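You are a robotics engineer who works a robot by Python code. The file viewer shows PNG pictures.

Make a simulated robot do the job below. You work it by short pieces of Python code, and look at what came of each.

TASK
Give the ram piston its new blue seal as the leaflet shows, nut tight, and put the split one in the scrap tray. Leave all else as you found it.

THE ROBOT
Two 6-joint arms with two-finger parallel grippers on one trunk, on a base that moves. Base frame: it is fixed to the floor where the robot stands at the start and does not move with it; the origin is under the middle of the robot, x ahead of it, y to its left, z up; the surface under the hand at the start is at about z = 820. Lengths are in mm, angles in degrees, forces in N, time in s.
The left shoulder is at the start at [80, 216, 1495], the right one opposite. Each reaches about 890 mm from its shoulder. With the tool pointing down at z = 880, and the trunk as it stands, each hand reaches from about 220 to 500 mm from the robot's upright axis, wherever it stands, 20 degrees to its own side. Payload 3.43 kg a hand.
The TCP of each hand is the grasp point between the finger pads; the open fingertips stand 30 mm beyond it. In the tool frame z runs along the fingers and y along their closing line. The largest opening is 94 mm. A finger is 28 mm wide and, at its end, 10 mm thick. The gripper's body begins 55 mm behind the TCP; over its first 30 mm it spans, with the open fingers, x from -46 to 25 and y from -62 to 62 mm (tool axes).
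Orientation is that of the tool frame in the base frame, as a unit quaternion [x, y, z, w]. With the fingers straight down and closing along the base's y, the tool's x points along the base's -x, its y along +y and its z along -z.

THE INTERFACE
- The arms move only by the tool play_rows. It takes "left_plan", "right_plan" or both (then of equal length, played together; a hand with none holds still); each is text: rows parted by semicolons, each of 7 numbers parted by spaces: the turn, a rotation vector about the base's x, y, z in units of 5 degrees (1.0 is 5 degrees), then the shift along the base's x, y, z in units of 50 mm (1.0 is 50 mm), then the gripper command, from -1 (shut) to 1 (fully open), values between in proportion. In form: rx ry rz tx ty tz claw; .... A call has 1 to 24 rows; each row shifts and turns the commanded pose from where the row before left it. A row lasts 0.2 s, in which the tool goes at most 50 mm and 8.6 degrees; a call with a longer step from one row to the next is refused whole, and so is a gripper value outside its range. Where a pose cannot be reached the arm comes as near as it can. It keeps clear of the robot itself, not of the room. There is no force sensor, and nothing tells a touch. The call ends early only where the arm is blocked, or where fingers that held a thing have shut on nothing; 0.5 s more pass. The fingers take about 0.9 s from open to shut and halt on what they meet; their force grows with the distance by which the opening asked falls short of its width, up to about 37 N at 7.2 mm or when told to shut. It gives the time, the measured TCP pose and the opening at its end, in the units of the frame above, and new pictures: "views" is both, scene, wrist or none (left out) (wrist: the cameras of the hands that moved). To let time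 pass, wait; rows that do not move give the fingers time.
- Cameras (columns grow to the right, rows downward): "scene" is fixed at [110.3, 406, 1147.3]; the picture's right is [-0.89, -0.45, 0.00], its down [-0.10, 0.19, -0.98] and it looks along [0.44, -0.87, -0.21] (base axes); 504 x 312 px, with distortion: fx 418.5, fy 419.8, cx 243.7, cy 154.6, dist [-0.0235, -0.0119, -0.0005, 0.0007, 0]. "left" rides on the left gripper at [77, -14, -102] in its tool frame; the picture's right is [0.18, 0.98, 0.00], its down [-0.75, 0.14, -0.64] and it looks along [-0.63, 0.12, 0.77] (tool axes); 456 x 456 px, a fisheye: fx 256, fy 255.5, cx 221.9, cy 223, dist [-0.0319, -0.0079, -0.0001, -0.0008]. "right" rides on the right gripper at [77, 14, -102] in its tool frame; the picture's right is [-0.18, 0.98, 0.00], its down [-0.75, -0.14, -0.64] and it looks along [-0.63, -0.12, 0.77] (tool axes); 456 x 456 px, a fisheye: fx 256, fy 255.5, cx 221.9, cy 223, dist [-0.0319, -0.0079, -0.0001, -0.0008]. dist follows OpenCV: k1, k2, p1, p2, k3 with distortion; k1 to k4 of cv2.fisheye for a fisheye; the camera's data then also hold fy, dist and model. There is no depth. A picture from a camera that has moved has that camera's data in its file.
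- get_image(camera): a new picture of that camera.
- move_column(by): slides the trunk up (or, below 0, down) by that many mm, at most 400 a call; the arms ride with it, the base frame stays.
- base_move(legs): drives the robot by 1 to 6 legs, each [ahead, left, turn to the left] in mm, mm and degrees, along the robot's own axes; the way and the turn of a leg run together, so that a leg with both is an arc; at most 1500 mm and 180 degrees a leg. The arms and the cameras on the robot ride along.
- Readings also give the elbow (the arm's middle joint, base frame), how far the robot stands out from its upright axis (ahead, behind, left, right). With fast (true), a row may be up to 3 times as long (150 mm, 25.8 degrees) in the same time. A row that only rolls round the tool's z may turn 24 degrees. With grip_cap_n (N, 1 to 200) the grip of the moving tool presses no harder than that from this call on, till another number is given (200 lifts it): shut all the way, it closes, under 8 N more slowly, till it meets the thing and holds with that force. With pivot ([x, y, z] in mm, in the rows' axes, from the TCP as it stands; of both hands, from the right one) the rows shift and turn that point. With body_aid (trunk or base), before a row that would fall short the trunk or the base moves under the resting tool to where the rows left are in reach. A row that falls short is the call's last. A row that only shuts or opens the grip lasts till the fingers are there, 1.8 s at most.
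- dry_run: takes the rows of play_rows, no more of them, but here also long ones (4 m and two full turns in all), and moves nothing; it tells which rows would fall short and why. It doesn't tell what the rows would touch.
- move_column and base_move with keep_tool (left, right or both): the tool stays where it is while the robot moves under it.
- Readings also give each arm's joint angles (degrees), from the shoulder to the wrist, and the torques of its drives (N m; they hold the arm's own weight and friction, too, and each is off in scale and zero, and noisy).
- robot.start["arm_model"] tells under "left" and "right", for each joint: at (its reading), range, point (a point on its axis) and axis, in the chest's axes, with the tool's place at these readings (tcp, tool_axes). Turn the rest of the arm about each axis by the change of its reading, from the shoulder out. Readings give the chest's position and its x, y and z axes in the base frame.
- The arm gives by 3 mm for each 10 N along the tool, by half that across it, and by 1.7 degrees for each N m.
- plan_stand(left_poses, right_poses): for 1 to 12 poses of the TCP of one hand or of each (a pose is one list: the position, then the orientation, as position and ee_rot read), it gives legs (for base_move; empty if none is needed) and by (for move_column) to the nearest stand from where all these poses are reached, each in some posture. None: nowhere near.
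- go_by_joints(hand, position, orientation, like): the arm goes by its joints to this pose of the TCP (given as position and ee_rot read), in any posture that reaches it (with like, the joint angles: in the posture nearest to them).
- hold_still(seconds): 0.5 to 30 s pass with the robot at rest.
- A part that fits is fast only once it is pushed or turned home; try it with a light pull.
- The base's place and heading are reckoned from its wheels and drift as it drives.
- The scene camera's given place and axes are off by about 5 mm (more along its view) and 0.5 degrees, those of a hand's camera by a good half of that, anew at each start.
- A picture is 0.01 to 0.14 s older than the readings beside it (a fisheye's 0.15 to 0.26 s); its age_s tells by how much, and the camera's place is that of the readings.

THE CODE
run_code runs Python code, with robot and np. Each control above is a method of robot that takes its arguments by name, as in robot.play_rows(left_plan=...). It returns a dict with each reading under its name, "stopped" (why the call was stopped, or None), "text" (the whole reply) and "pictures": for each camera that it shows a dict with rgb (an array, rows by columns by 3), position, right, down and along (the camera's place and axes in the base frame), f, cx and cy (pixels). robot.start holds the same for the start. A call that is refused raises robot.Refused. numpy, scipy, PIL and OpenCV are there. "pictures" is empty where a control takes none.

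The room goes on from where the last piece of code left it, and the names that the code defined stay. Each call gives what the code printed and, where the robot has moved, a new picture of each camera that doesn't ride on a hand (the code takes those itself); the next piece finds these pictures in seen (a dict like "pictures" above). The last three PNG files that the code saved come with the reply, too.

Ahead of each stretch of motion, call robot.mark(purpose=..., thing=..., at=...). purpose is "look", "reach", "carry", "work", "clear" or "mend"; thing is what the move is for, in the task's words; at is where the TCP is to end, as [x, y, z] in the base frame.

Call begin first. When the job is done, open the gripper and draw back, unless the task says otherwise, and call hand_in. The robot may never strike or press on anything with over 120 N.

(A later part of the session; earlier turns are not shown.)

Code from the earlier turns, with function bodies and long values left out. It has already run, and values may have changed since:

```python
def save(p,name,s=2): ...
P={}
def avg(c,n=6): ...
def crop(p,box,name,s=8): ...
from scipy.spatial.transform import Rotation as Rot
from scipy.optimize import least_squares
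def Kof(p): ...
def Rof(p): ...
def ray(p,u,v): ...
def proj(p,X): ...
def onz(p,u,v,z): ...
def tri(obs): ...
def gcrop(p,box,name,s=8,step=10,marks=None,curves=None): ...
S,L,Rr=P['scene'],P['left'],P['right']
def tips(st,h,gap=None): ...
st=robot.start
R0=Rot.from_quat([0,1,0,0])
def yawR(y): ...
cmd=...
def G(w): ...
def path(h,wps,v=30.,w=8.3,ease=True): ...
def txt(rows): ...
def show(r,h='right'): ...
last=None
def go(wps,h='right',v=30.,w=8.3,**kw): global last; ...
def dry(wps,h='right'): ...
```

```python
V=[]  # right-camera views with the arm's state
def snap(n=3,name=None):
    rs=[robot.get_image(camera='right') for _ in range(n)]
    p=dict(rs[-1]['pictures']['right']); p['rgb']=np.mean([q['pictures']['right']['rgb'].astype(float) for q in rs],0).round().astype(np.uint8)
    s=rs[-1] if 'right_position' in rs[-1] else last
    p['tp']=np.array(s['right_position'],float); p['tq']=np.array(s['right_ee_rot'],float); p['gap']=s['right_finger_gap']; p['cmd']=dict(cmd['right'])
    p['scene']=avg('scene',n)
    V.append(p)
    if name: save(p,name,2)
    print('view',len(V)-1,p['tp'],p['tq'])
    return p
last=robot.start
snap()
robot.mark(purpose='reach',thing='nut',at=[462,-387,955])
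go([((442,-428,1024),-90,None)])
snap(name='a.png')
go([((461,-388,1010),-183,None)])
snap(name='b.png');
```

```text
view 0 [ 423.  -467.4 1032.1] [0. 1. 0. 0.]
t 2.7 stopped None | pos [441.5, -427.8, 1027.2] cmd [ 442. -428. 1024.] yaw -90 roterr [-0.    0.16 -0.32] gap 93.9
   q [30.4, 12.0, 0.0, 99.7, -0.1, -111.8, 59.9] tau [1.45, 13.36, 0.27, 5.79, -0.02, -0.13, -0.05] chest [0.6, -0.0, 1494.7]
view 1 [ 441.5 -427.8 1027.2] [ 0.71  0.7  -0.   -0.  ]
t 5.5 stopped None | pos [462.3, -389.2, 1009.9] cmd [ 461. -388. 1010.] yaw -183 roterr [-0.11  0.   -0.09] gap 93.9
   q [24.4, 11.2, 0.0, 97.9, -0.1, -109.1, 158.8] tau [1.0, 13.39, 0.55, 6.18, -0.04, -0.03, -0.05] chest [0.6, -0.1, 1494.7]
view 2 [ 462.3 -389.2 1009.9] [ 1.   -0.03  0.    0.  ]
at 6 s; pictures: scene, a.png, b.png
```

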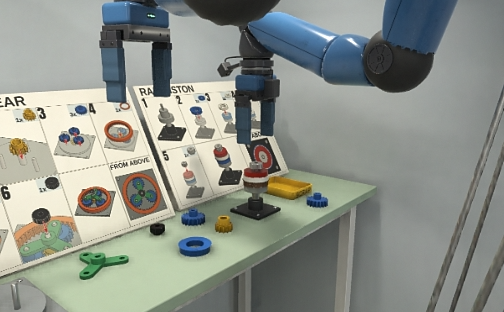

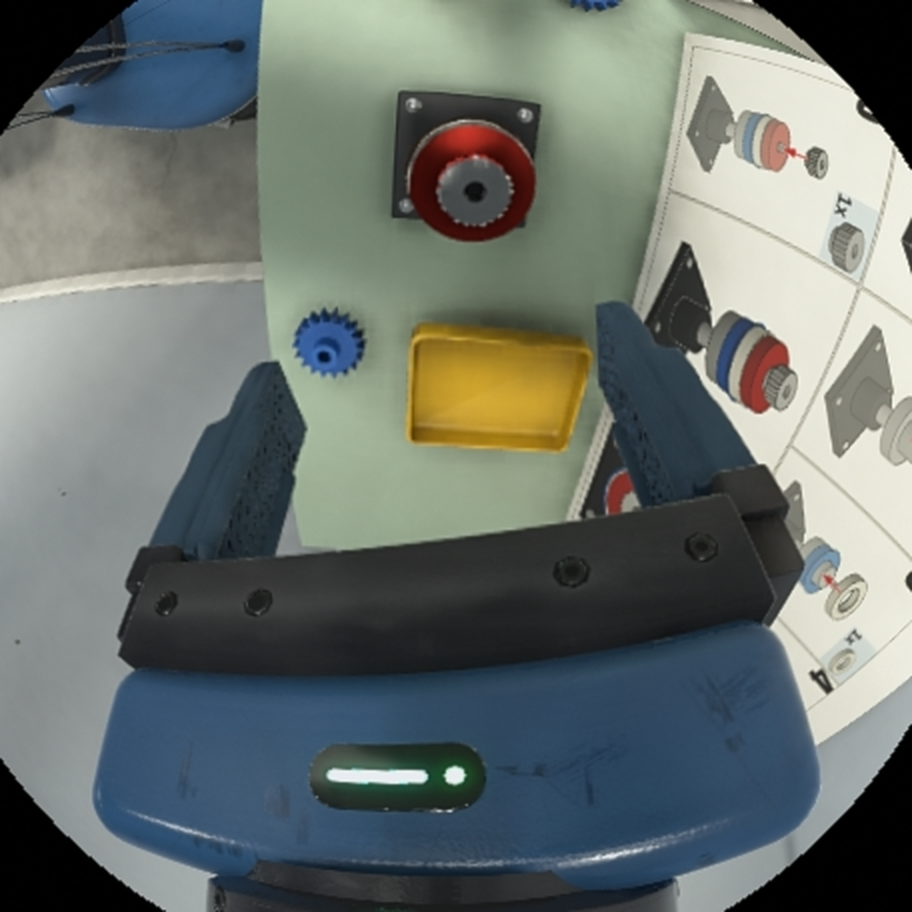

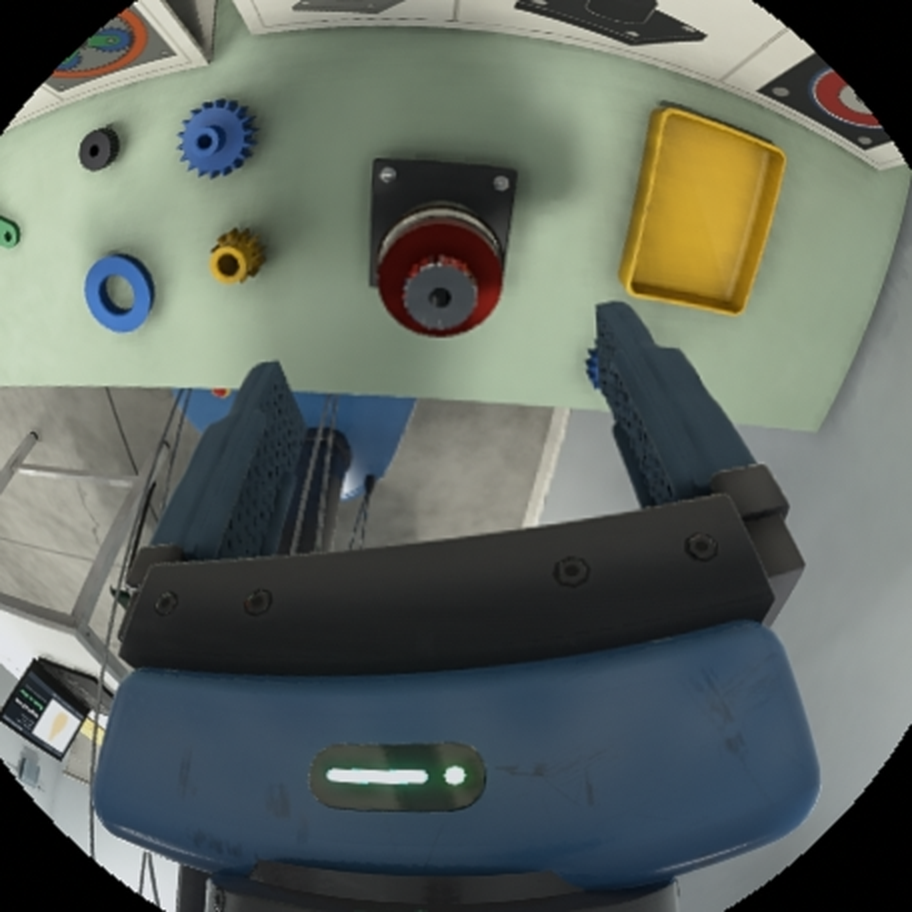

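```python
AM=robot.start['arm_model']['right']
def fk(r,h='right'):
    am=robot.start['arm_model'][h]; q=np.array(r[h+'_joint angles'])-am['at']
    p=np.array(am['tcp'],float); R=np.array(am['tool_axes'],float).T
    for i in range(6,-1,-1):
        a=np.array(am['axis'][i],float)
        if np.linalg.norm(a)<.5: continue
        Q=Rot.from_rotvec(a/np.linalg.norm(a)*q[i],degrees=True).as_matrix(); o=np.array(am['point'][i])
        p=o+Q@(p-o); R=Q@R
    C=np.array(r['chest axes']).T
    return C@p+r['chest position'],C@R
print(fk(robot.start)[0],fk(last)[0])
r=robot.get_image(camera='right'); print(r.keys())
for p in V:
    R=Rot.from_quat(p['tq']).as_matrix(); print(R.T@(p['position']-p['tp']), np.round(R.T@p['along'],4).tolist(), p['tq'].tolist())
gcrop(V[1],(135,35,305,235),'a.png',6)
gcrop(V[2],(30,40,270,180),'b.png',6)
gcrop(V[0],(340,105,440,205),'c.png',9)
```

```text
[ 423.21 -467.56 1033.17] [ 461.51 -388.95 1010.55]
dict_keys(['stopped', 'text', 'taken', 'pictures'])
[  75.9   14.  -101.8] [-0.6297, -0.1198, 0.7675] [0.0, 1.0, 0.0, 0.0]
[ 76.39  14.89 -99.14] [-0.6312, -0.1194, 0.7664] [0.709, 0.705, -0.001, -0.001]
[  76.52   15.1  -102.07] [-0.6317, -0.1187, 0.766] [1.0, -0.027, 0.0, 0.001]
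at 6 s; pictures: a.png, b.png, c.png
```

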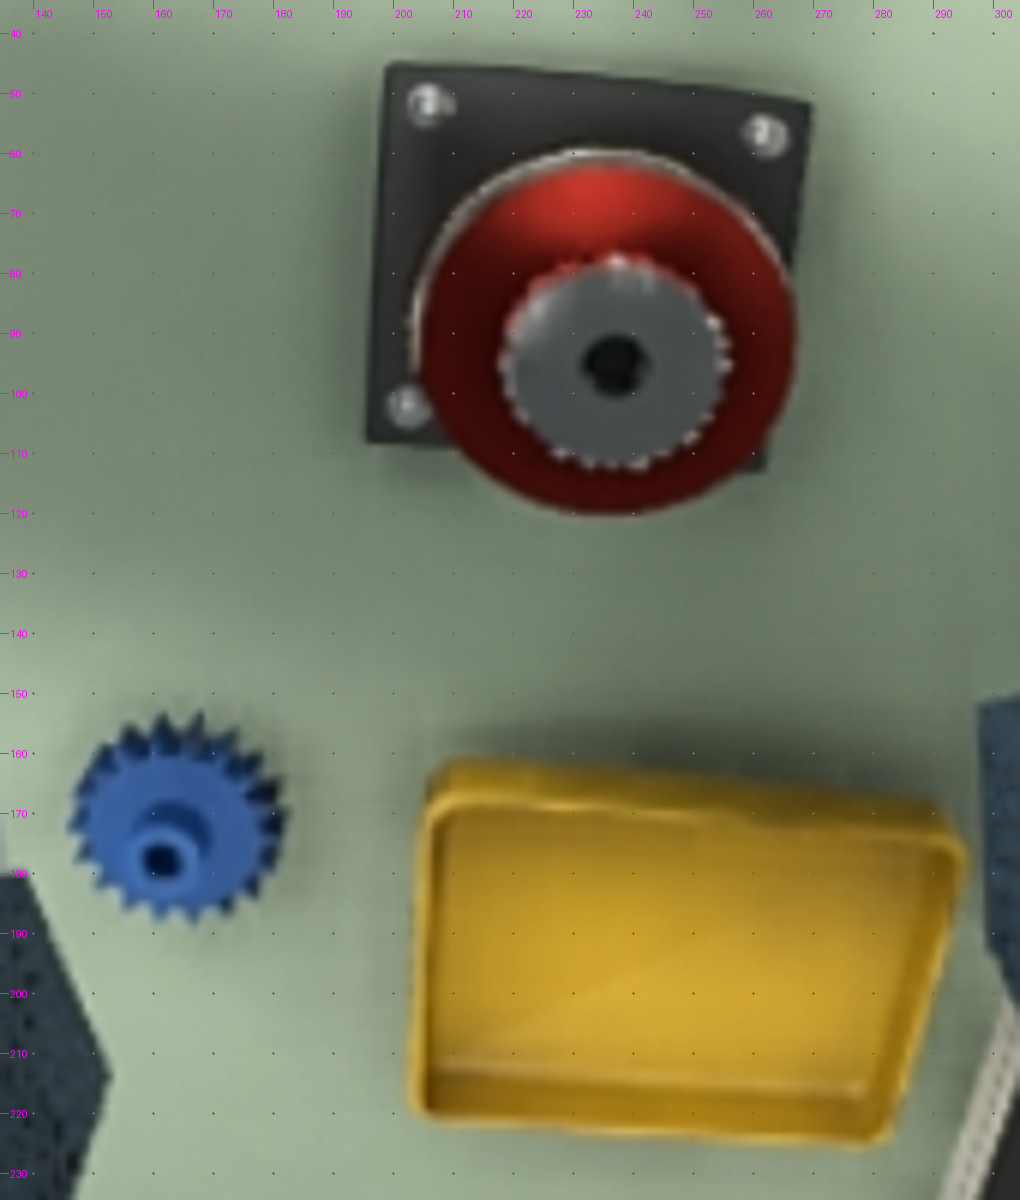

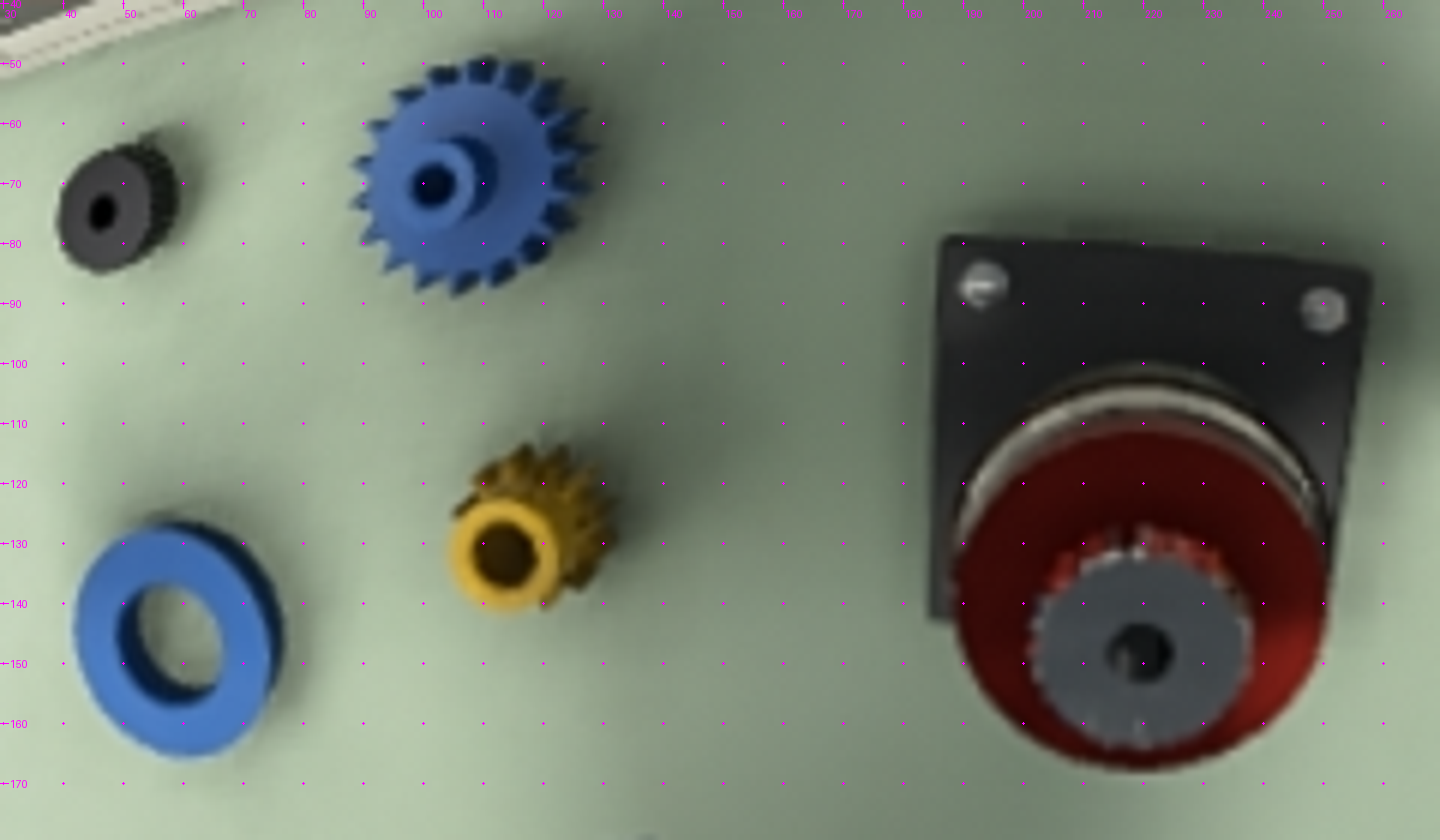

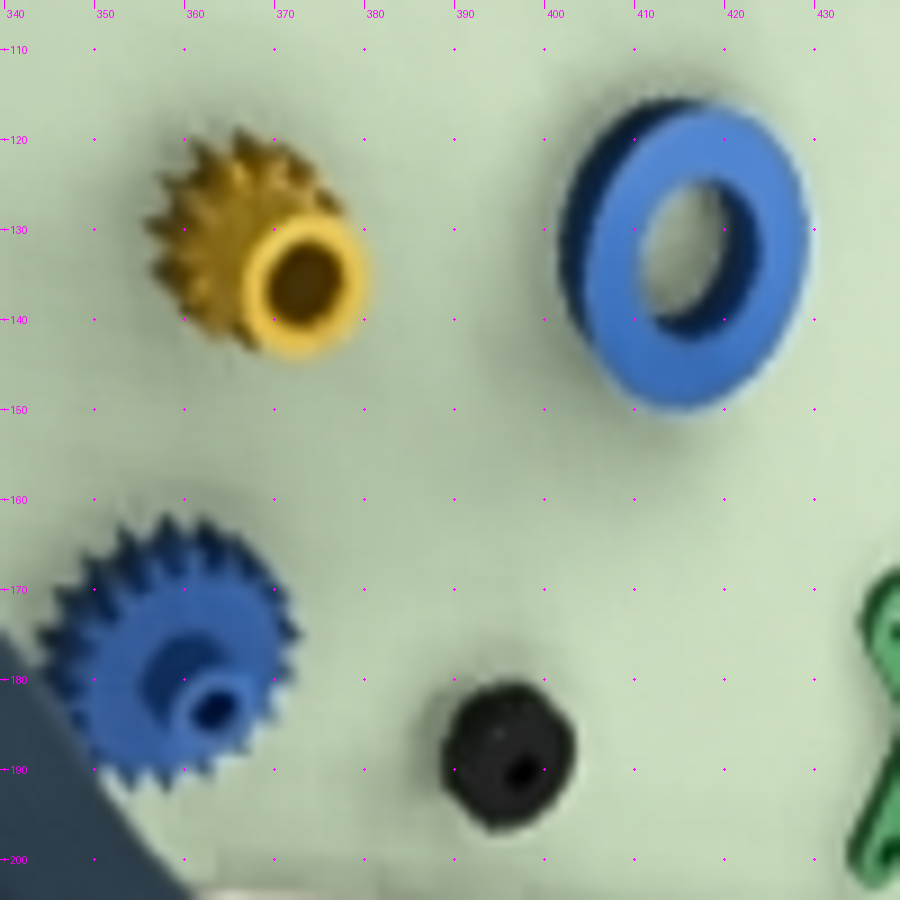

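```python
def dark(p,u,v,r=4):
    g=p['rgb'].astype(float).sum(2); yy,xx=np.mgrid[:g.shape[0],:g.shape[1]]
    for _ in range(4):
        m=np.hypot(xx-u,yy-v)<=r; t=(g[m].min()+np.percentile(g[m],85))/2; w=np.clip(t-g,0,None)*m
        u=(w*xx).sum()/w.sum(); v=(w*yy).sum()/w.sum()
    return (round(u,2),round(v,2))
OB={0:dict(NL=(312.8,110.8),NR=(264.6,103.8),FR=(258.5,149.2),ye=(372.1,136.2),bg=(363.3,183.4),bk=(397.4,190.3),seal=(417,133.2),g2=dark(V[0],183,62.5,5)),
1:dict(NL=(205.8,51.8),FL=(262,57),NR=(202.3,102.2),nut=(236.9,95.3),g2=(161.3,177.8)),
2:dict(FL=(193.3,86.8),FR=(250.1,91),nut=(219.4,148.2),ye=(113.5,131.8),bg=(101.7,70.3),bk=(46.4,74.8),seal=(57.8,146.8)),
'L':dict(NL=(77.3,42.6),NR=(50.3,39.2),FL=(67.3,76.1),nut=(21.2,67.7),seal=(182.6,65.2),ye=dark(L,117,60.3,6),bg=dark(L,108.5,106))}
print(OB[0]['g2'],OB['L'])
def adj(p,d):
    q=dict(p); R=Rof(p); U,_,Wt=np.linalg.svd(R); R=U@Wt
    q['position']=p['position']+R.T@d[:3]; R2=Rot.from_rotvec(d[3:6],degrees=True).as_matrix()@R
    q['right'],q['down'],q['along']=R2; return q
def BA(OB,verbose=True):
    names=sorted({k for o in OB.values() for k in o}); vs=list(OB); cam=lambda v: L if v=='L' else V[v]
    X0=[tri([(cam(v),*OB[v][n]) for v in vs if n in OB[v]])[0] for n in names]
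    def un(x):
        he=x[:6]; dv=x[6:6+6*len(vs)].reshape(-1,6); X=x[6+6*len(vs):].reshape(-1,3)
        return he,dv,dict(zip(names,X)),{v:adj(cam(v),dv[i]+(0 if v=='L' else he)) for i,v in enumerate(vs)}
    def f(x):
        he,dv,X,C=un(x); r=[he/np.array([3,3,3,.4,.4,.4])]
        for i,v in enumerate(vs):
            r.append(dv[i]/np.array([3,3,3,.4,.4,.4] if v=='L' else [.6,.6,.6,.1,.1,.1]))
            for n,uv in OB[v].items(): r.append((proj(C[v],X[n])[0]-uv)/.3)
        return np.concatenate(r)
    s=least_squares(f,np.r_[np.zeros(6+6*len(vs)),np.ravel(X0)]); he,dv,X,C=un(s.x)
    sd=np.sqrt(np.diag(np.linalg.inv(s.jac.T@s.jac)))
    if verbose:
        print('cost',s.cost,'he',he,'sd',sd[:6]); print(dv)
        for i,n in enumerate(names): print(n,X[n],sd[6+6*len(vs)+3*i:][:3],[(proj(C[v],X[n])[0]-OB[v][n]).round(1).tolist() for v in vs if n in OB[v]])
    return he,X,C
he,X,C=BA(OB)
gcrop(V[2]['scene'],(222,100,292,200),'a.png',12)
```

```text
(np.float64(183.11), np.float64(62.15)) {'NL': (77.3, 42.6), 'NR': (50.3, 39.2), 'FL': (67.3, 76.1), 'nut': (21.2, 67.7), 'seal': (182.6, 65.2), 'ye': (np.float64(116.85), np.float64(60.46)), 'bg': (np.float64(108.27), np.float64(106.31))}
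cost 128.2883227787937 he [ 3.52 -0.55  7.81 -0.27 -0.24  0.45] sd [0.83 1.82 1.96 0.18 0.2  0.23]
[[ 0.16 -0.11  0.56 -0.03  0.39 -0.48]
 [-0.32 -0.02 -0.11  0.03 -0.05  0.05]
 [ 0.3   0.1  -0.14 -0.01 -0.36  0.45]
 [ 0.86  5.26 -3.82 -0.3   0.64  0.11]]
FL [ 498.55 -372.07  830.38] [0.77 0.82 4.47] [[-0.0, 0.1], [-0.3, -0.4], [-0.4, -0.8]]
FR [ 481.28 -429.67  835.82] [0.63 0.56 4.29] [[0.5, -0.2], [0.4, -0.2]]
NL [ 440.23 -356.01  829.26] [0.66 0.95 4.37] [[-0.1, -0.4], [0.0, -0.3], [-0.4, 0.4]]
NR [ 424.71 -414.78  832.37] [0.61 0.59 4.47] [[0.2, -0.4], [0.0, 0.2], [0.1, 0.6]]
bg [ 552.25 -282.42  838.84] [1.36 1.6  4.2 ] [[-1.4, 0.7], [-1.0, 0.0], [0.2, -1.3]]
bk [ 587.2  -194.32  818.46] [2.03 2.85 4.78] [[-0.8, -0.1], [-0.5, 0.3]]
g2 [ 357.34 -492.8   850.48] [1.18 1.02 4.42] [[0.2, -0.3], [0.3, 0.2]]
nut [ 462.29 -393.19  933.73] [0.52 0.63 3.41] [[-0.2, -0.1], [-0.0, -0.3], [-0.4, -0.1]]
seal [ 482.18 -170.15  820.61] [1.37 2.58 4.37] [[0.0, 0.8], [1.3, 0.9], [0.5, 0.8]]
ye [ 476.67 -271.99  839.5 ] [0.95 1.63 4.14] [[0.8, -0.0], [0.7, -0.1], [0.1, 0.3]]
at 6 s; pictures: a.png
```

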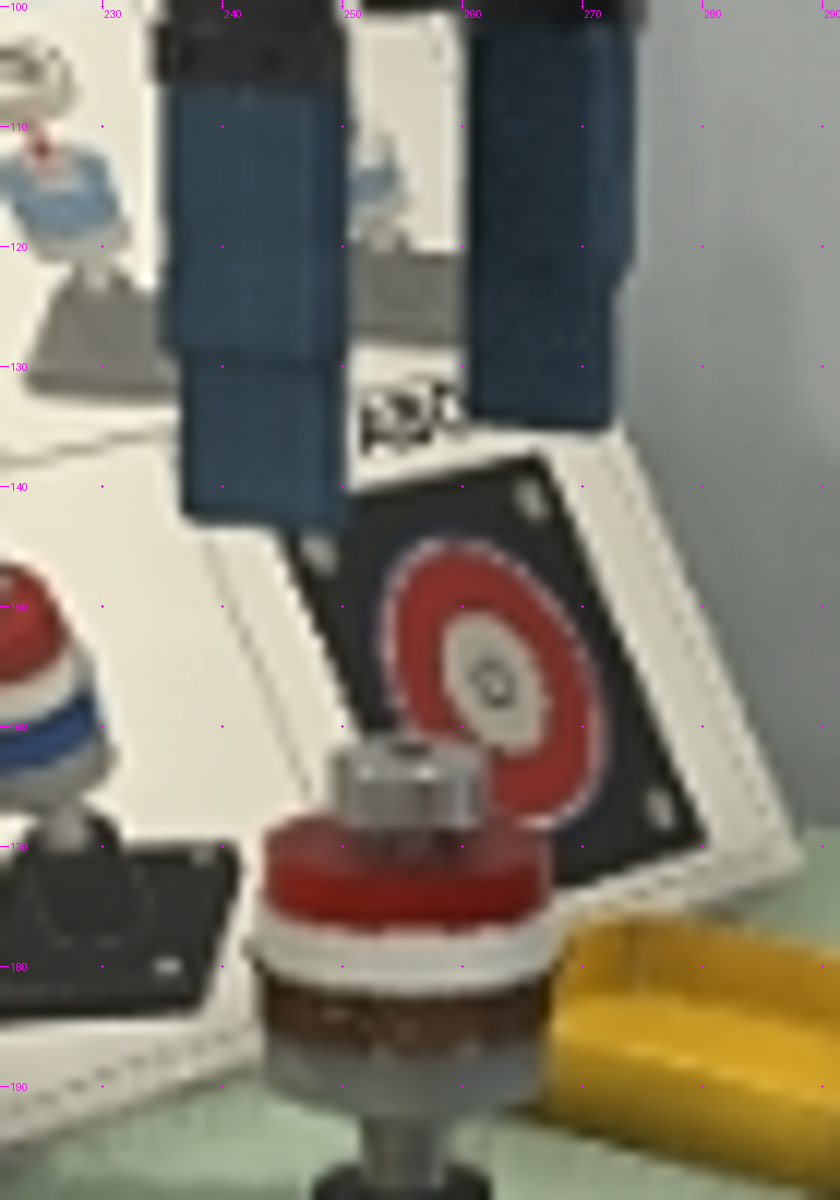

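```python
def adj2(p,d,k):
    q=adj(p,d); q['f']=p['f']*(1+k[0]/100); q['fy']=p['fy']*(1+(k[0]+k[4])/100); q['cx']=p['cx']+k[1]; q['cy']=p['cy']+k[2]; q['dist']=np.array(p['dist'],float).copy(); q['dist'][0]+=k[3]/100
    return q
def BA(OB,ks=(2,3,3,2,.3),verbose=True,level=True):
    names=sorted({k for o in OB.values() for k in o}); vs=list(OB); cam=lambda v: L if v=='L' else V[v]
    X0=[tri([(cam(v),*OB[v][n]) for v in vs if n in OB[v]])[0] for n in names]; n0=16
    def un(x):
        he=x[:6]; k=x[6:11]; kl=x[11:16]; dv=x[n0:n0+6*len(vs)].reshape(-1,6); X=x[n0+6*len(vs):].reshape(-1,3)
        return he,k,kl,dv,dict(zip(names,X)),{v:adj2(cam(v),dv[i]+(0 if v=='L' else he),kl if v=='L' else k) for i,v in enumerate(vs)}
    def f(x):
        he,k,kl,dv,X,C=un(x); r=[he/np.array([3,3,3,.4,.4,.4]),k/np.array(ks),kl/np.array(ks)]
        for i,v in enumerate(vs):
            r.append(dv[i]/np.array([3,3,3,.4,.4,.4] if v=='L' else [.6,.6,.6,.1,.1,.1]))
            for n,uv in OB[v].items(): r.append((proj(C[v],X[n])[0]-uv)/.3)
        if level: r.append(np.array([X[a][2]-X[b][2] for a,b in [('NL','NR'),('NL','FL'),('NL','FR'),('bg','g2')]])/.3)
        return np.concatenate(r)
    s=least_squares(f,np.r_[np.zeros(n0+6*len(vs)),np.ravel(X0)]); he,k,kl,dv,X,C=un(s.x)
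    sd=np.sqrt(np.diag(np.linalg.inv(s.jac.T@s.jac)))
    if verbose:
        print('cost',s.cost,'he',he,'sd',sd[:6],'k',k,sd[6:11],'kl',kl); print(dv)
        for i,n in enumerate(names): print(n,X[n],sd[n0+6*len(vs)+3*i:][:3],[(proj(C[v],X[n])[0]-OB[v][n]).round(1).tolist() for v in vs if n in OB[v]])
    return he,k,X,C
he,kk,X,C=BA(OB,level=False)
he,kk,X,C=BA(OB)
```

```text
cost 47.64480663419688 he [ 1.4  -0.41 -4.78 -0.93 -0.51  0.06] sd [1.05 1.97 2.53 0.32 0.35 0.26] k [ 7.72 -0.24  1.07 -2.08 -0.45] [0.83 1.53 1.92 0.55 0.24] kl [ 1.81  6.6   1.84 -0.13  0.35]
[[ 0.08  0.15 -0.1   0.    0.08 -0.15]
 [-0.2  -0.07 -0.02 -0.01  0.03 -0.01]
 [ 0.18 -0.1  -0.07 -0.05 -0.14  0.16]
 [ 0.48 -1.24  3.43 -0.4   0.09 -0.17]]
FL [ 498.78 -372.52  824.24] [0.91 1.01 5.91] [[-0.1, 0.1], [-0.3, -0.3], [-0.2, -0.4]]
FR [ 481.42 -429.33  830.6 ] [0.71 0.57 5.46] [[0.2, -0.1], [0.2, -0.1]]
NL [ 440.97 -356.28  823.94] [0.69 1.21 5.48] [[-0.1, -0.2], [0.1, -0.2], [-0.2, 0.1]]
NR [ 425.37 -414.53  827.08] [0.7  0.65 5.62] [[0.1, -0.1], [0.0, 0.0], [-0.0, 0.2]]
bg [ 552.03 -284.62  832.34] [1.7  2.14 5.52] [[-1.0, 0.6], [-0.5, 0.2], [0.3, -0.6]]
bk [ 584.42 -202.57  814.96] [2.47 3.5  6.  ] [[-0.2, -0.0], [-0.1, 0.1]]
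g2 [ 358.04 -492.69  842.22] [1.45 1.13 5.56] [[-0.0, 0.0], [-0.0, -0.0]]
nut [ 462.48 -392.12  926.14] [0.54 0.76 4.25] [[-0.0, 0.0], [-0.0, -0.0], [-0.0, 0.1]]
seal [ 482.97 -175.37  813.37] [1.48 3.31 5.63] [[-0.0, -0.0], [0.2, 0.2], [0.1, 0.4]]
ye [ 477.35 -274.1   833.57] [1.03 2.13 5.24] [[0.8, -0.1], [0.7, -0.1], [0.1, 0.3]]
cost 72.52545710067976 he [ 0.02 -0.02 -4.84 -1.45 -0.9  -0.  ] sd [1.01 1.93 2.51 0.31 0.33 0.26] k [ 7.31  0.5  -0.44 -0.99 -0.21] [0.82 1.54 1.89 0.54 0.24] kl [2.25 6.81 2.8  0.17 0.21]
[[-0.12  0.49 -0.65  0.01  0.13 -0.3 ]
 [ 0.09 -0.52  0.35 -0.05 -0.05  0.02]
 [ 0.03  0.03  0.11 -0.05 -0.14  0.28]
 [-1.   -1.62  3.46 -0.23  0.36 -0.33]]
FL [ 499.   -371.97  825.7 ] [0.88 0.98 5.24] [[-0.0, 0.2], [-0.3, -0.0], [-0.2, -0.1]]
FR [ 481.73 -429.01  826.16] [0.69 0.57 5.21] [[-0.0, -0.9], [-0.0, -0.7]]
NL [ 441.01 -356.03  825.77] [0.67 1.14 5.21] [[0.2, 0.3], [-0.3, -0.1], [-0.6, -0.1]]
NR [ 425.68 -414.12  825.73] [0.66 0.62 5.22] [[0.1, 0.2], [-0.1, 0.3], [0.2, 0.0]]
bg [ 550.82 -285.25  835.72] [1.6  2.01 5.1 ] [[-0.8, 0.9], [-0.4, 0.4], [0.1, -0.6]]
bk [ 581.23 -206.18  820.78] [2.29 3.28 5.57] [[-0.2, -0.0], [-0.1, 0.1]]
g2 [ 357.58 -494.04  835.91] [1.4  1.08 5.11] [[-0.3, -0.4], [0.4, -0.4]]
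nut [ 462.63 -391.45  925.69] [0.54 0.72 4.  ] [[0.0, -0.1], [0.1, 0.1], [0.0, 0.1]]
seal [ 483.1  -177.29  816.19] [1.45 3.17 5.31] [[0.0, -0.1], [0.1, 0.1], [-0.0, 0.3]]
ye [ 477.51 -274.44  835.25] [1.01 2.03 4.93] [[0.7, 0.1], [0.8, 0.1], [0.3, 0.4]]
at 6 s; pictures: none, as the robot has not moved
```

```python
print(dark(V[0],373,136,6),dark(V[0],363.3,183.4,4),dark(V[2],113.5,131.8,8),dark(V[2],101.7,70.3,5.5),dark(V[1],161.3,177.8,4.5))
OB[0]['ye']=(373.3,136.1)
he,kk,X,C=BA(OB,level=False)
O2={k:v for k,v in OB.items() if k!='L'}
he,kk,X,C=BA(O2,level=False)
he,kk,X,C=BA(O2,ks=(.01,)*5,level=False)
```

```text
(np.float64(373.34), np.float64(136.09)) (np.float64(363.43), np.float64(183.45)) (np.float64(113.81), np.float64(132.16)) (np.float64(101.85), np.float64(70.58)) (np.float64(161.46), np.float64(178.06))
cost 41.12061335129109 he [ 1.21 -0.61 -4.92 -0.84 -0.46  0.06] sd [1.05 1.97 2.53 0.32 0.35 0.26] k [ 7.61 -0.53  1.03 -1.98 -0.51] [0.83 1.54 1.92 0.55 0.24] kl [ 1.64  6.61  1.6  -0.04  0.36]
[[ 0.04  0.01  0.08 -0.01  0.09 -0.15]
 [-0.17 -0.11 -0.02 -0.01  0.02 -0.  ]
 [ 0.18  0.08 -0.25 -0.03 -0.14  0.15]
 [ 0.77 -1.34  3.31 -0.4   0.1  -0.17]]
FL [ 498.68 -372.44  824.79] [0.91 1.01 5.9 ] [[-0.1, 0.1], [-0.3, -0.3], [-0.3, -0.4]]
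FR [ 481.29 -429.34  830.92] [0.7  0.57 5.45] [[0.4, -0.1], [0.3, -0.1]]
NL [ 440.95 -356.37  823.94] [0.69 1.21 5.48] [[-0.0, -0.3], [0.1, -0.2], [-0.2, 0.1]]
NR [ 425.34 -414.65  827.1 ] [0.7  0.65 5.62] [[0.1, -0.2], [0.0, 0.1], [-0.0, 0.2]]
bg [ 551.92 -284.62  832.7 ] [1.7  2.14 5.51] [[-0.8, 0.6], [-0.4, 0.2], [0.2, -0.6]]
bk [ 584.11 -202.93  815.72] [2.46 3.49 5.98] [[-0.1, -0.0], [-0.1, 0.0]]
g2 [ 358.   -492.77  842.59] [1.45 1.13 5.55] [[0.0, -0.0], [0.0, 0.0]]
nut [ 462.43 -391.98  926.49] [0.54 0.76 4.24] [[-0.1, -0.0], [-0.0, -0.0], [-0.0, 0.1]]
seal [ 482.83 -175.27  813.67] [1.48 3.31 5.62] [[0.2, -0.1], [0.3, 0.1], [0.0, 0.4]]
ye [ 477.13 -273.65  834.44] [1.03 2.13 5.22] [[0.2, 0.1], [0.4, 0.1], [0.2, 0.3]]
cost 15.775695072913019 he [ 3.58 -0.43 -0.38 -0.54 -0.08  0.14] sd [1.24 2.67 2.78 0.33 0.36 0.37] k [ 4.4   0.92  3.33 -2.93  0.06] [1.4  1.64 2.12 0.64 0.27] kl [-0. -0.  0.  0.  0.]
[[ 0.09 -0.34  0.07 -0.07  0.02 -0.06]
 [ 0.18  0.13  0.18  0.06 -0.02  0.  ]
 [-0.13  0.19 -0.27 -0.02 -0.01  0.06]]
FL [ 500.73 -369.66  815.03] [1.43 1.88 8.91] [[-0.1, 0.2], [-0.1, -0.1]]
FR [ 482.25 -429.17  821.65] [0.98 0.6  7.88] [[0.3, -0.1], [0.2, -0.1]]
NL [ 439.98 -352.57  814.64] [0.97 2.33 8.12] [[-0.0, 0.0], [-0.0, -0.0]]
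NR [ 423.68 -413.73  819.23] [1.06 0.82 7.82] [[0.0, -0.0], [0.0, 0.0]]
bg [ 560.69 -271.36  812.48] [3.89 5.58 9.3 ] [[-0.9, 0.0], [-0.5, 0.3]]
bk [ 604.37 -170.28  782.19] [ 7.87 12.79 12.96] [[0.3, 0.0], [0.2, -0.1]]
g2 [ 353.2  -494.62  835.62] [2.7  1.73 7.56] [[0.0, -0.0], [0.0, 0.0]]
nut [ 463.1  -391.4   926.44] [0.62 1.05 6.08] [[0.0, -0.1], [0.1, 0.0]]
seal [ 487.06 -143.88  786.54] [ 2.62 12.12 10.95] [[0.1, 0.0], [0.1, -0.1]]
ye [ 478.93 -261.56  818.95] [1.57 5.31 8.37] [[0.2, -0.0], [0.1, -0.1]]
cost 35.046119077007134 he [ 3.76  3.17  2.58 -1.16  0.24  0.22] sd [1.09 2.45 2.64 0.23 0.25 0.31] k [ 0.  0.  0. -0. -0.] [0.01 0.01 0.01 0.01 0.01] kl [-0. -0.  0.  0. -0.]
[[-0.2  -0.42  0.11 -0.11  0.16 -0.18]
 [ 0.59  0.08  0.01  0.06 -0.11  0.06]
 [-0.24  0.47 -0.02 -0.03 -0.04  0.14]]
FL [ 501.73 -368.66  819.64] [1.3  1.58 8.33] [[-0.1, 0.2], [-0.2, -0.1]]
FR [ 482.42 -429.27  823.33] [0.9  0.6  7.44] [[0.2, -0.1], [0.1, -0.1]]
NL [ 439.84 -351.16  817.14] [0.89 1.93 7.49] [[-0.2, 0.2], [-0.2, -0.2]]
NR [ 423.2  -413.18  819.51] [0.91 0.78 7.42] [[0.0, -0.0], [0.0, 0.0]]
bg [ 561.08 -269.09  818.17] [2.9  4.01 8.01] [[-1.2, 0.1], [-0.7, 0.4]]
bk [ 603.16 -169.28  791.38] [4.27 6.75 9.  ] [[-0.2, -0.0], [-0.2, 0.1]]
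g2 [ 351.38 -495.69  838.71] [2.3  1.58 7.13] [[0.2, -0.3], [0.4, 0.3]]
nut [ 463.48 -391.2   934.3 ] [0.59 1.03 5.6 ] [[0.1, -0.2], [0.2, 0.1]]
seal [ 488.24 -138.83  791.58] [2.28 6.98 8.47] [[0.7, 0.0], [0.5, -0.3]]
ye [ 479.61 -257.96  822.44] [1.47 4.03 7.57] [[0.3, -0.0], [0.2, -0.1]]
at 6 s; pictures: none, as the robot has not moved
```

```python
def adjw(p,d):
    q=dict(p); Q=Rot.from_rotvec(d[3:6],degrees=True).as_matrix(); o=p.get('tp',p['position'])
    q['position']=o+Q@(p['position']-o)+d[:3]
    for k in('right','down','along'): q[k]=Q@p[k]
    return q
def BA(OB,ks=(.5,1,1,.5,.1),vs_=(.7,.7,.7,.1,.1,2),verbose=True,level=True):
    names=sorted({k for o in OB.values() for k in o}); vs=list(OB); cam=lambda v: L if v=='L' else V[v]
    names=[n for n in names if sum(n in OB[v] for v in vs)>1]
    X0=[tri([(cam(v),*OB[v][n]) for v in vs if n in OB[v]])[0] for n in names]; n0=16
    def un(x):
        he=x[:6]; k=x[6:11]; kl=x[11:16]; dv=x[n0:n0+6*len(vs)].reshape(-1,6); X=x[n0+6*len(vs):].reshape(-1,3)
        return he,k,kl,dv,dict(zip(names,X)),{v:adjw(adj2(cam(v),he*(v!='L'),kl if v=='L' else k),dv[i]) for i,v in enumerate(vs)}
    def f(x):
        he,k,kl,dv,X,C=un(x); r=[he/np.array([3,3,3,.4,.4,.4]),k/np.array(ks),kl/np.array(ks)]
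        for i,v in enumerate(vs):
            r.append(dv[i]/np.array([3,3,3,.5,.5,2] if v=='L' else vs_))
            for n,uv in OB[v].items():
                if n in X: r.append((proj(C[v],X[n])[0]-uv)/.3)
        if level: r.append(np.array([X[a][2]-X[b][2] for a,b in [('NL','NR'),('NL','FL'),('NL','FR'),('bg','g2')]])/.3)
        return np.concatenate(r)
    s=least_squares(f,np.r_[np.zeros(n0+6*len(vs)),np.ravel(X0)]); he,k,kl,dv,X,C=un(s.x)
    sd=np.sqrt(np.diag(np.linalg.inv(s.jac.T@s.jac)))
    if verbose:
        print('cost',s.cost,'he',he,'sd',sd[:6],'k',k,sd[6:11],'kl',kl); print(dv)
        for i,n in enumerate(names): print(n,X[n],sd[n0+6*len(vs)+3*i:][:3],[(proj(C[v],X[n])[0]-OB[v][n]).round(1).tolist() for v in vs if n in OB[v]])
    return he,k,X,C
he,kk,X,C=BA(OB,level=False)
he,kk,X,C=BA(OB,vs_=(2,2,2,.5,.5,2),level=True)
```

```text
cost 3.7814848294675896 he [ 1.33 -1.56 -0.87  0.01 -0.23 -0.03] sd [1.06 1.96 2.28 0.25 0.29 0.32] k [ 0.06 -0.28 -0.03  0.06 -0.  ] [0.45 0.88 0.9  0.35 0.1 ] kl [-0.04  0.11 -0.01 -0.14  0.  ]
[[-0.17  0.06 -0.15  0.01  0.01 -0.93]
 [ 0.13 -0.11 -0.04 -0.02 -0.01  0.13]
 [ 0.02  0.09  0.17  0.01 -0.    3.18]
 [ 0.5  -0.64  0.34 -0.1  -0.06 -0.21]]
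FL [ 500.87 -368.33  825.1 ] [1.   1.07 5.04] [[-0.1, 0.0], [-0.0, -0.0], [0.0, 0.1]]
FR [ 484.69 -428.76  825.51] [0.75 0.64 4.87] [[0.1, -0.0], [0.0, -0.0]]
NL [ 440.42 -351.76  825.65] [0.97 1.16 4.78] [[-0.0, -0.0], [-0.0, -0.1], [-0.1, 0.0]]
NR [ 424.02 -412.46  826.29] [0.7  0.69 4.98] [[0.1, -0.1], [0.2, 0.2], [0.1, -0.1]]
bg [ 552.82 -277.4   840.9 ] [1.92 2.19 4.6 ] [[-0.2, 0.1], [-0.2, 0.0], [0.0, -0.1]]
bk [ 582.78 -196.24  831.44] [2.84 3.41 5.04] [[0.2, 0.0], [0.1, -0.0]]
g2 [ 352.56 -493.3   844.46] [1.5  1.37 4.94] [[-0.0, 0.0], [-0.0, -0.0]]
nut [ 462.8  -390.55  927.45] [0.63 0.74 3.73] [[-0.0, -0.1], [0.0, -0.0], [-0.0, -0.0]]
seal [ 480.59 -167.87  826.45] [2.56 2.96 4.74] [[0.0, 0.0], [0.0, 0.0], [0.0, -0.0]]
ye [ 476.42 -267.41  841.25] [1.64 1.96 4.47] [[-0.1, -0.1], [-0.1, 0.1], [-0.0, 0.1]]
cost 3.9072911206501444 he [ 0.6  -1.7  -0.77 -0.04 -0.26 -0.09] sd [1.5  2.15 2.35 0.29 0.32 0.35] k [ 0.04 -0.2  -0.03  0.15  0.  ] [0.45 0.91 0.92 0.36 0.1 ] kl [ 0.01  0.   -0.1  -0.06  0.  ]
[[-0.5   0.14 -0.02  0.2  -0.   -1.07]
 [ 0.22  0.17 -1.07 -0.05 -0.17  0.09]
 [ 0.07 -0.06  0.87  0.01  0.05  3.07]
 [ 0.46 -0.56  0.5  -0.02 -0.19 -0.49]]
FL [ 501.02 -367.87  824.4 ] [1.71 1.62 5.37] [[-0.1, 0.0], [-0.0, 0.0], [-0.0, 0.1]]
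FR [ 484.57 -428.57  824.42] [1.66 1.58 5.36] [[0.1, -0.0], [0.1, -0.0]]
NL [ 440.63 -351.17  824.41] [1.61 1.62 5.36] [[-0.1, -0.0], [-0.0, -0.1], [-0.1, 0.0]]
NR [ 424.06 -411.99  824.41] [1.55 1.5  5.37] [[0.1, -0.0], [0.1, 0.2], [0.1, -0.1]]
bg [ 553.26 -277.13  840.86] [2.37 2.44 5.1 ] [[-0.1, 0.1], [-0.1, 0.1], [-0.0, -0.0]]
bk [ 583.36 -196.29  831.79] [3.24 3.53 5.49] [[0.1, 0.0], [0.1, -0.0]]
g2 [ 351.87 -493.46  840.88] [2.25 2.29 5.1 ] [[-0.1, 0.0], [-0.0, -0.1]]
nut [ 462.61 -389.96  926.66] [1.35 1.31 4.08] [[-0.0, -0.0], [0.0, -0.0], [-0.0, -0.0]]
seal [ 481.41 -167.23  826.45] [2.9  3.19 5.38] [[-0.0, 0.0], [-0.0, -0.0], [0.0, -0.1]]
ye [ 476.86 -266.75  840.91] [2.06 2.21 5.01] [[-0.0, -0.1], [-0.0, 0.0], [-0.0, 0.1]]
at 6 s; pictures: none, as the robot has not moved
```

```python
p=robot.get_image(camera='right')['pictures']['right']; print(p['age_s'],dark(p,101.7,70.3,5.5),dark(p,46.4,74.8,4),p['position'])
last=robot.hold_still(seconds=0.5); show(last)
p=robot.get_image(camera='right')['pictures']['right']; print(p['age_s'],dark(p,101.7,70.3,5.5),dark(p,46.4,74.8,4),p['position'],V[2]['position'])
print(last['text'])
```

```text
0.238 (np.float64(101.85), np.float64(70.58)) (np.float64(46.56), np.float64(75.0)) [ 537.9 -408.2 1112. ]
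t 6.0 stopped None | pos [462.4, -389.5, 1010.1] cmd [ 461. -388. 1010.] yaw -183 roterr [0.   0.   0.02] gap 93.9
   q [24.4, 11.2, 0.0, 98.0, -0.1, -109.1, 158.5] tau [0.93, 12.62, 0.56, 6.28, -0.15, -0.06, -0.06] chest [0.6, -0.2, 1494.7]
0.217 (np.float64(107.44), np.float64(74.47)) (np.float64(51.38), np.float64(77.78)) [ 539.7 -407.7 1112.1] [ 537.9 -408.2 1112. ]
clock: 6.0
left_position: [524.2, -99.3, 1115.3]
left_ee_rot: [-0.001, 1.0, -0.001, 0.0]
left_finger_gap: 93.9
left_joint angles: [-35.5, 35.3, 0.0, 79.6, 0.0, -114.9, 35.5]
left_joint torques: [0.26, 16.99, 0.33, 5.41, -0.06, 0.18, 0.04]
left_elbow: [276.3, 74.2, 1220.0]
right_position: [462.4, -389.5, 1010.1]
right_ee_rot: [1.0, -0.026, 0.0, 0.0]
right_finger_gap: 93.9
right_joint angles: [24.4, 11.2, 0.0, 98.0, -0.1, -109.1, 158.5]
right_joint torques: [0.93, 12.62, 0.56, 6.28, -0.15, -0.06, -0.06]
right_elbow: [176.6, -260.6, 1143.2]
trunk travel left (down, up): [-826.0, 14.0]
robot x, y, heading: [-1.2, 1.7, -0.1]
stands out: [577.0, 332.0, 313.0, 452.0]
chest position: [0.6, -0.2, 1494.7]
chest axes: [[1.0, 0.0, -0.0002], [0.0, 1.0, 0.0001], [0.0002, -0.0001, 1.0]]
at 6 s; pictures: scene
```

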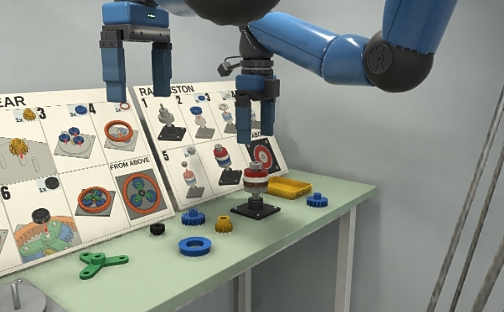

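```python
snap()
gcrop(V[3],(30,40,270,180),'b.png',6)
gcrop(V[3]['scene'],(222,100,292,200),'a.png',12);
```

```text
view 3 [ 462.4 -389.5 1010.1] [ 1.   -0.03  0.    0.  ]
at 6 s; pictures: b.png, a.png
```

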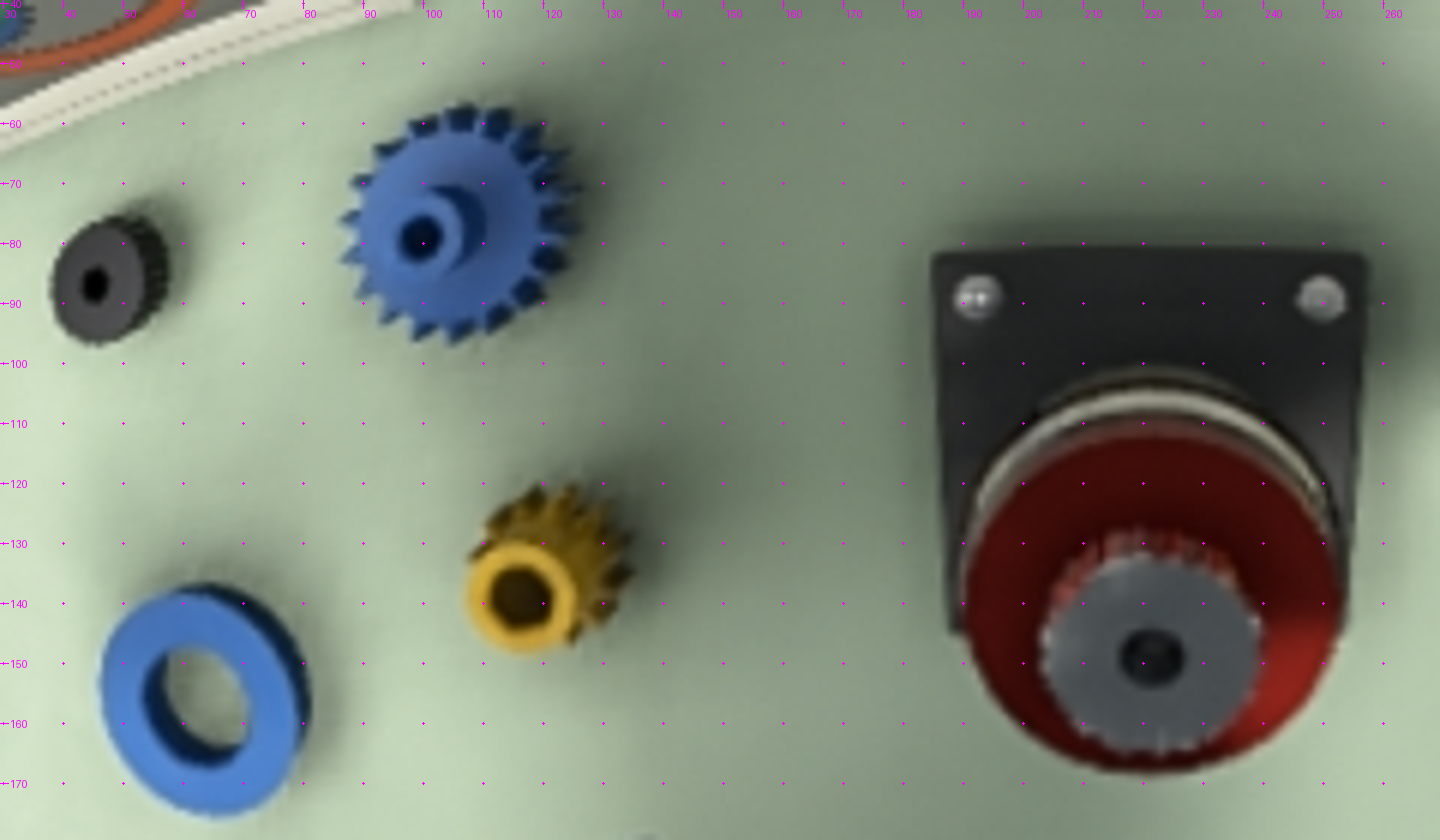

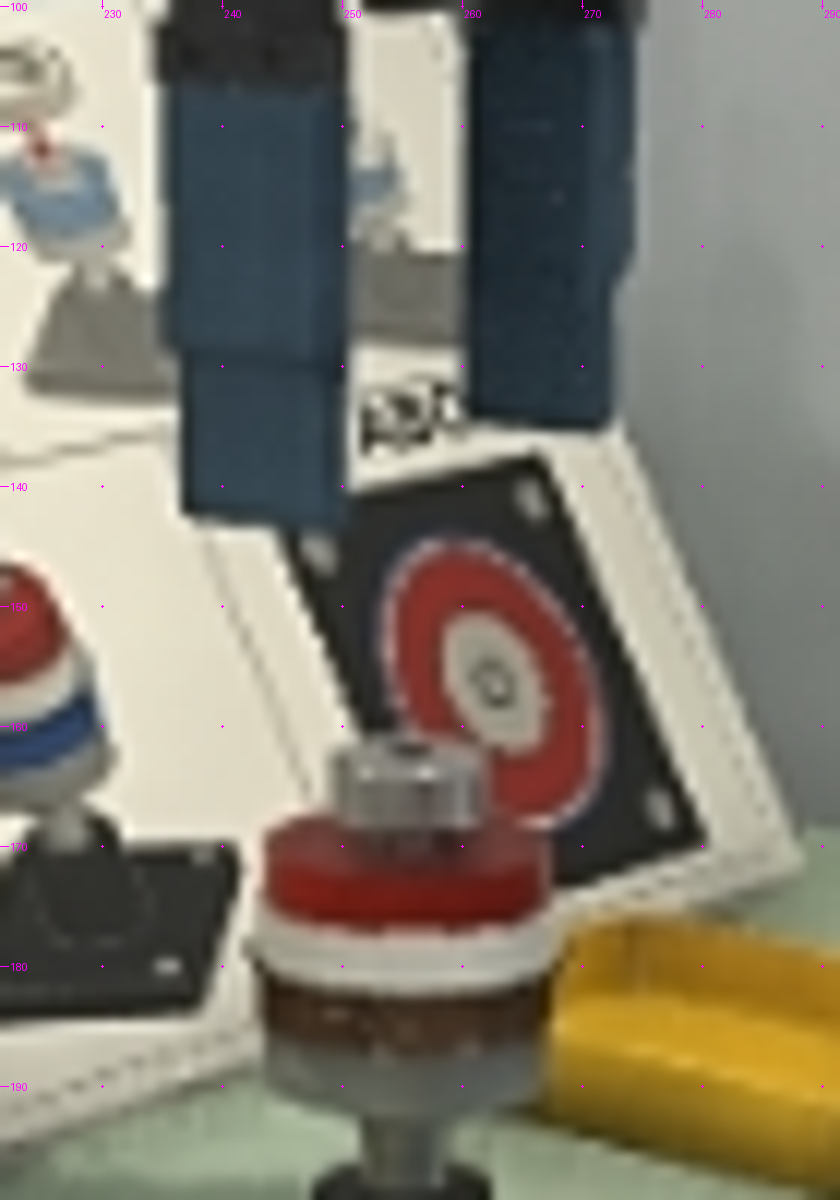

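```python
OB[3]=dict(FL=(192.4,89.0),FR=(249.6,89.1),nut=(221.4,148.9),ye=(116.3,139.1),bg=(99.7,79.1),bk=(45.4,87.1),seal=(62.4,157.3))
OB['S']=dict(NL=(257.4,214.5),NR=(274.7,206.8),FL=(235.1,207.8),nut=(255.6,161.9),ye=(223.3,217.3),bg=(192.7,210.1),seal=(194.6,243.0))
st=robot.start
def tp_(p,yaw,y): return np.array(p,float)+yawR(yaw).apply([0,y,30])
FT=[] # (point for u, point for v, u, v)
for p,yaw,s,u,v,near in [((462.2,-389,1010.2),-183,-1,243.4,142.9,1),((462.2,-389,1010.2),-183,1,266.5,134.8,0),((423.5,-467.4,1032.3),0,1,277.4,127.8,1),((423.5,-467.4,1032.3),0,-1,293.8,121.8,0),((523.5,-99.3,1115.7),0,1,116.1,101.3,1),((523.5,-99.3,1115.7),0,-1,161.6,95.7,0)]:
    FT.append((tp_(p,yaw,s*51),tp_(p,yaw,s*(55 if near else 47)),u,v))
SIG={'L':[3,3,3,.4,.4,.4],'S':[6,8,6,.7,.7,.7],1:[1.5,2,1,.15,.15,4],2:[1.5,2,1,.15,.15,4]}
def BA(OB,ks=(.3,.5,.5,.3,.05),verbose=True):
    names=sorted({k for o in OB.values() for k in o}); vs=list(OB); cam=lambda v: L if v=='L' else S if v=='S' else V[v]
    names=[n for n in names if sum(n in OB[v] for v in vs)>1]
    X0=[tri([(cam(v),*OB[v][n]) for v in vs if n in OB[v]])[0] for n in names]; n0=11
    def un(x):
        he=x[:6]; k=x[6:11]; dv=x[n0:n0+6*len(vs)].reshape(-1,6); X=x[n0+6*len(vs):].reshape(-1,3)
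        return he,k,dv,dict(zip(names,X)),{v:adjw(cam(v) if v in('L','S') else adj2(cam(v),he,k),dv[i]) for i,v in enumerate(vs)}
    def f(x):
        he,k,dv,X,C=un(x); r=[he/np.array([3,3,3,.4,.4,.4]),k/np.array(ks)]
        for i,v in enumerate(vs):
            r.append(dv[i]/np.array(SIG.get(v,[.8,.8,.8,.1,.1,.15])))
            for n,uv in OB[v].items():
                if n in X: r.append((proj(C[v],X[n])[0]-uv)/.3)
        r.append(np.array([X[a][2]-X[b][2] for a,b in [('NL','NR'),('NL','FL'),('NL','FR'),('bg','g2')]])/.3)
        for a,b,u,v in FT: r.append(np.array([proj(C['S'],a)[0,0]-u,proj(C['S'],b)[0,1]-v])/.5)
        return np.concatenate(r)
    s=least_squares(f,np.r_[np.zeros(n0+6*len(vs)),np.ravel(X0)]); he,k,dv,X,C=un(s.x)
    sd=np.sqrt(np.diag(np.linalg.inv(s.jac.T@s.jac)))
    if verbose:
        print('cost',s.cost,'he',he,'sd',sd[:6],'k',k); print(vs);print(dv); print(s.fun[-12:]*.5)
        for i,n in enumerate(names): print(n,X[n],sd[n0+6*len(vs)+3*i:][:3],[(proj(C[v],X[n])[0]-OB[v][n]).round(1).tolist() for v in vs if n in OB[v]])
    return he,k,X,C
he,kk,X,C=BA(OB)
```

```text
cost 12.849797504732303 he [ 0.93 -0.43 -0.64  0.06 -0.11 -0.44] sd [0.88 1.01 1.52 0.19 0.2  0.19] k [-0.06 -0.02 -0.07  0.07  0.  ]
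[0, 1, 2, 'L', 3, 'S']
[[-0.22 -0.12  0.06  0.01  0.    0.02]
 [ 1.2   0.17 -0.77  0.01 -0.06  1.17]
 [ 0.87 -0.87  0.67  0.03 -0.04  4.37]
 [-1.49 -3.06  0.34 -0.09 -0.01  0.19]
 [-0.43  0.32  0.01  0.    0.03 -0.07]
 [-6.58 -2.41 -4.44  0.44  0.37 -0.65]]
[ 0.49  0.03 -0.3   0.31  0.28  0.09 -0.05 -0.17  0.54 -0.12 -0.77 -0.05]
FL [ 500.66 -368.21  826.87] [0.58 0.67 0.91] [[-0.1, 0.0], [-0.0, -0.0], [0.1, 0.2], [0.0, 0.0], [-0.0, -0.1]]
FR [ 485.3  -428.85  826.87] [0.58 0.62 0.94] [[0.1, -0.0], [0.1, -0.1], [0.0, 0.1]]
NL [ 440.32 -352.4   826.89] [0.61 0.65 0.9 ] [[-0.1, -0.1], [-0.0, -0.0], [0.1, 0.0], [-0.2, -0.0]]
NR [ 424.71 -413.1   826.88] [0.55 0.62 0.92] [[0.1, -0.0], [0.2, 0.1], [0.2, -0.1], [0.3, -0.1]]
bg [ 551.23 -277.28  843.55] [0.73 0.94 0.95] [[-0.1, -0.0], [-0.1, 0.0], [0.1, 0.0], [0.0, -0.0], [0.0, -0.2]]
bk [ 579.95 -196.75  835.05] [1.12 1.71 1.73] [[0.2, 0.0], [0.1, -0.0], [0.0, -0.0]]
g2 [ 353.73 -495.08  843.59] [0.74 0.87 0.99] [[-0.1, 0.0], [-0.0, -0.2]]
nut [ 462.79 -390.71  928.77] [0.53 0.6  0.8 ] [[0.0, -0.0], [0.0, 0.0], [-0.2, -0.1], [-0.1, -0.0], [-0.1, 0.1]]
seal [ 478.27 -169.53  829.8 ] [1.02 1.07 1.02] [[-0.1, 0.1], [-0.1, 0.0], [-0.1, -0.2], [-0.1, -0.0], [0.0, 0.2]]
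ye [ 475.15 -268.2   843.81] [0.74 0.82 0.91] [[-0.0, -0.0], [-0.1, 0.1], [-0.1, 0.1], [0.0, 0.0], [-0.1, 0.1]]
at 6 s; pictures: none, as the robot has not moved
```

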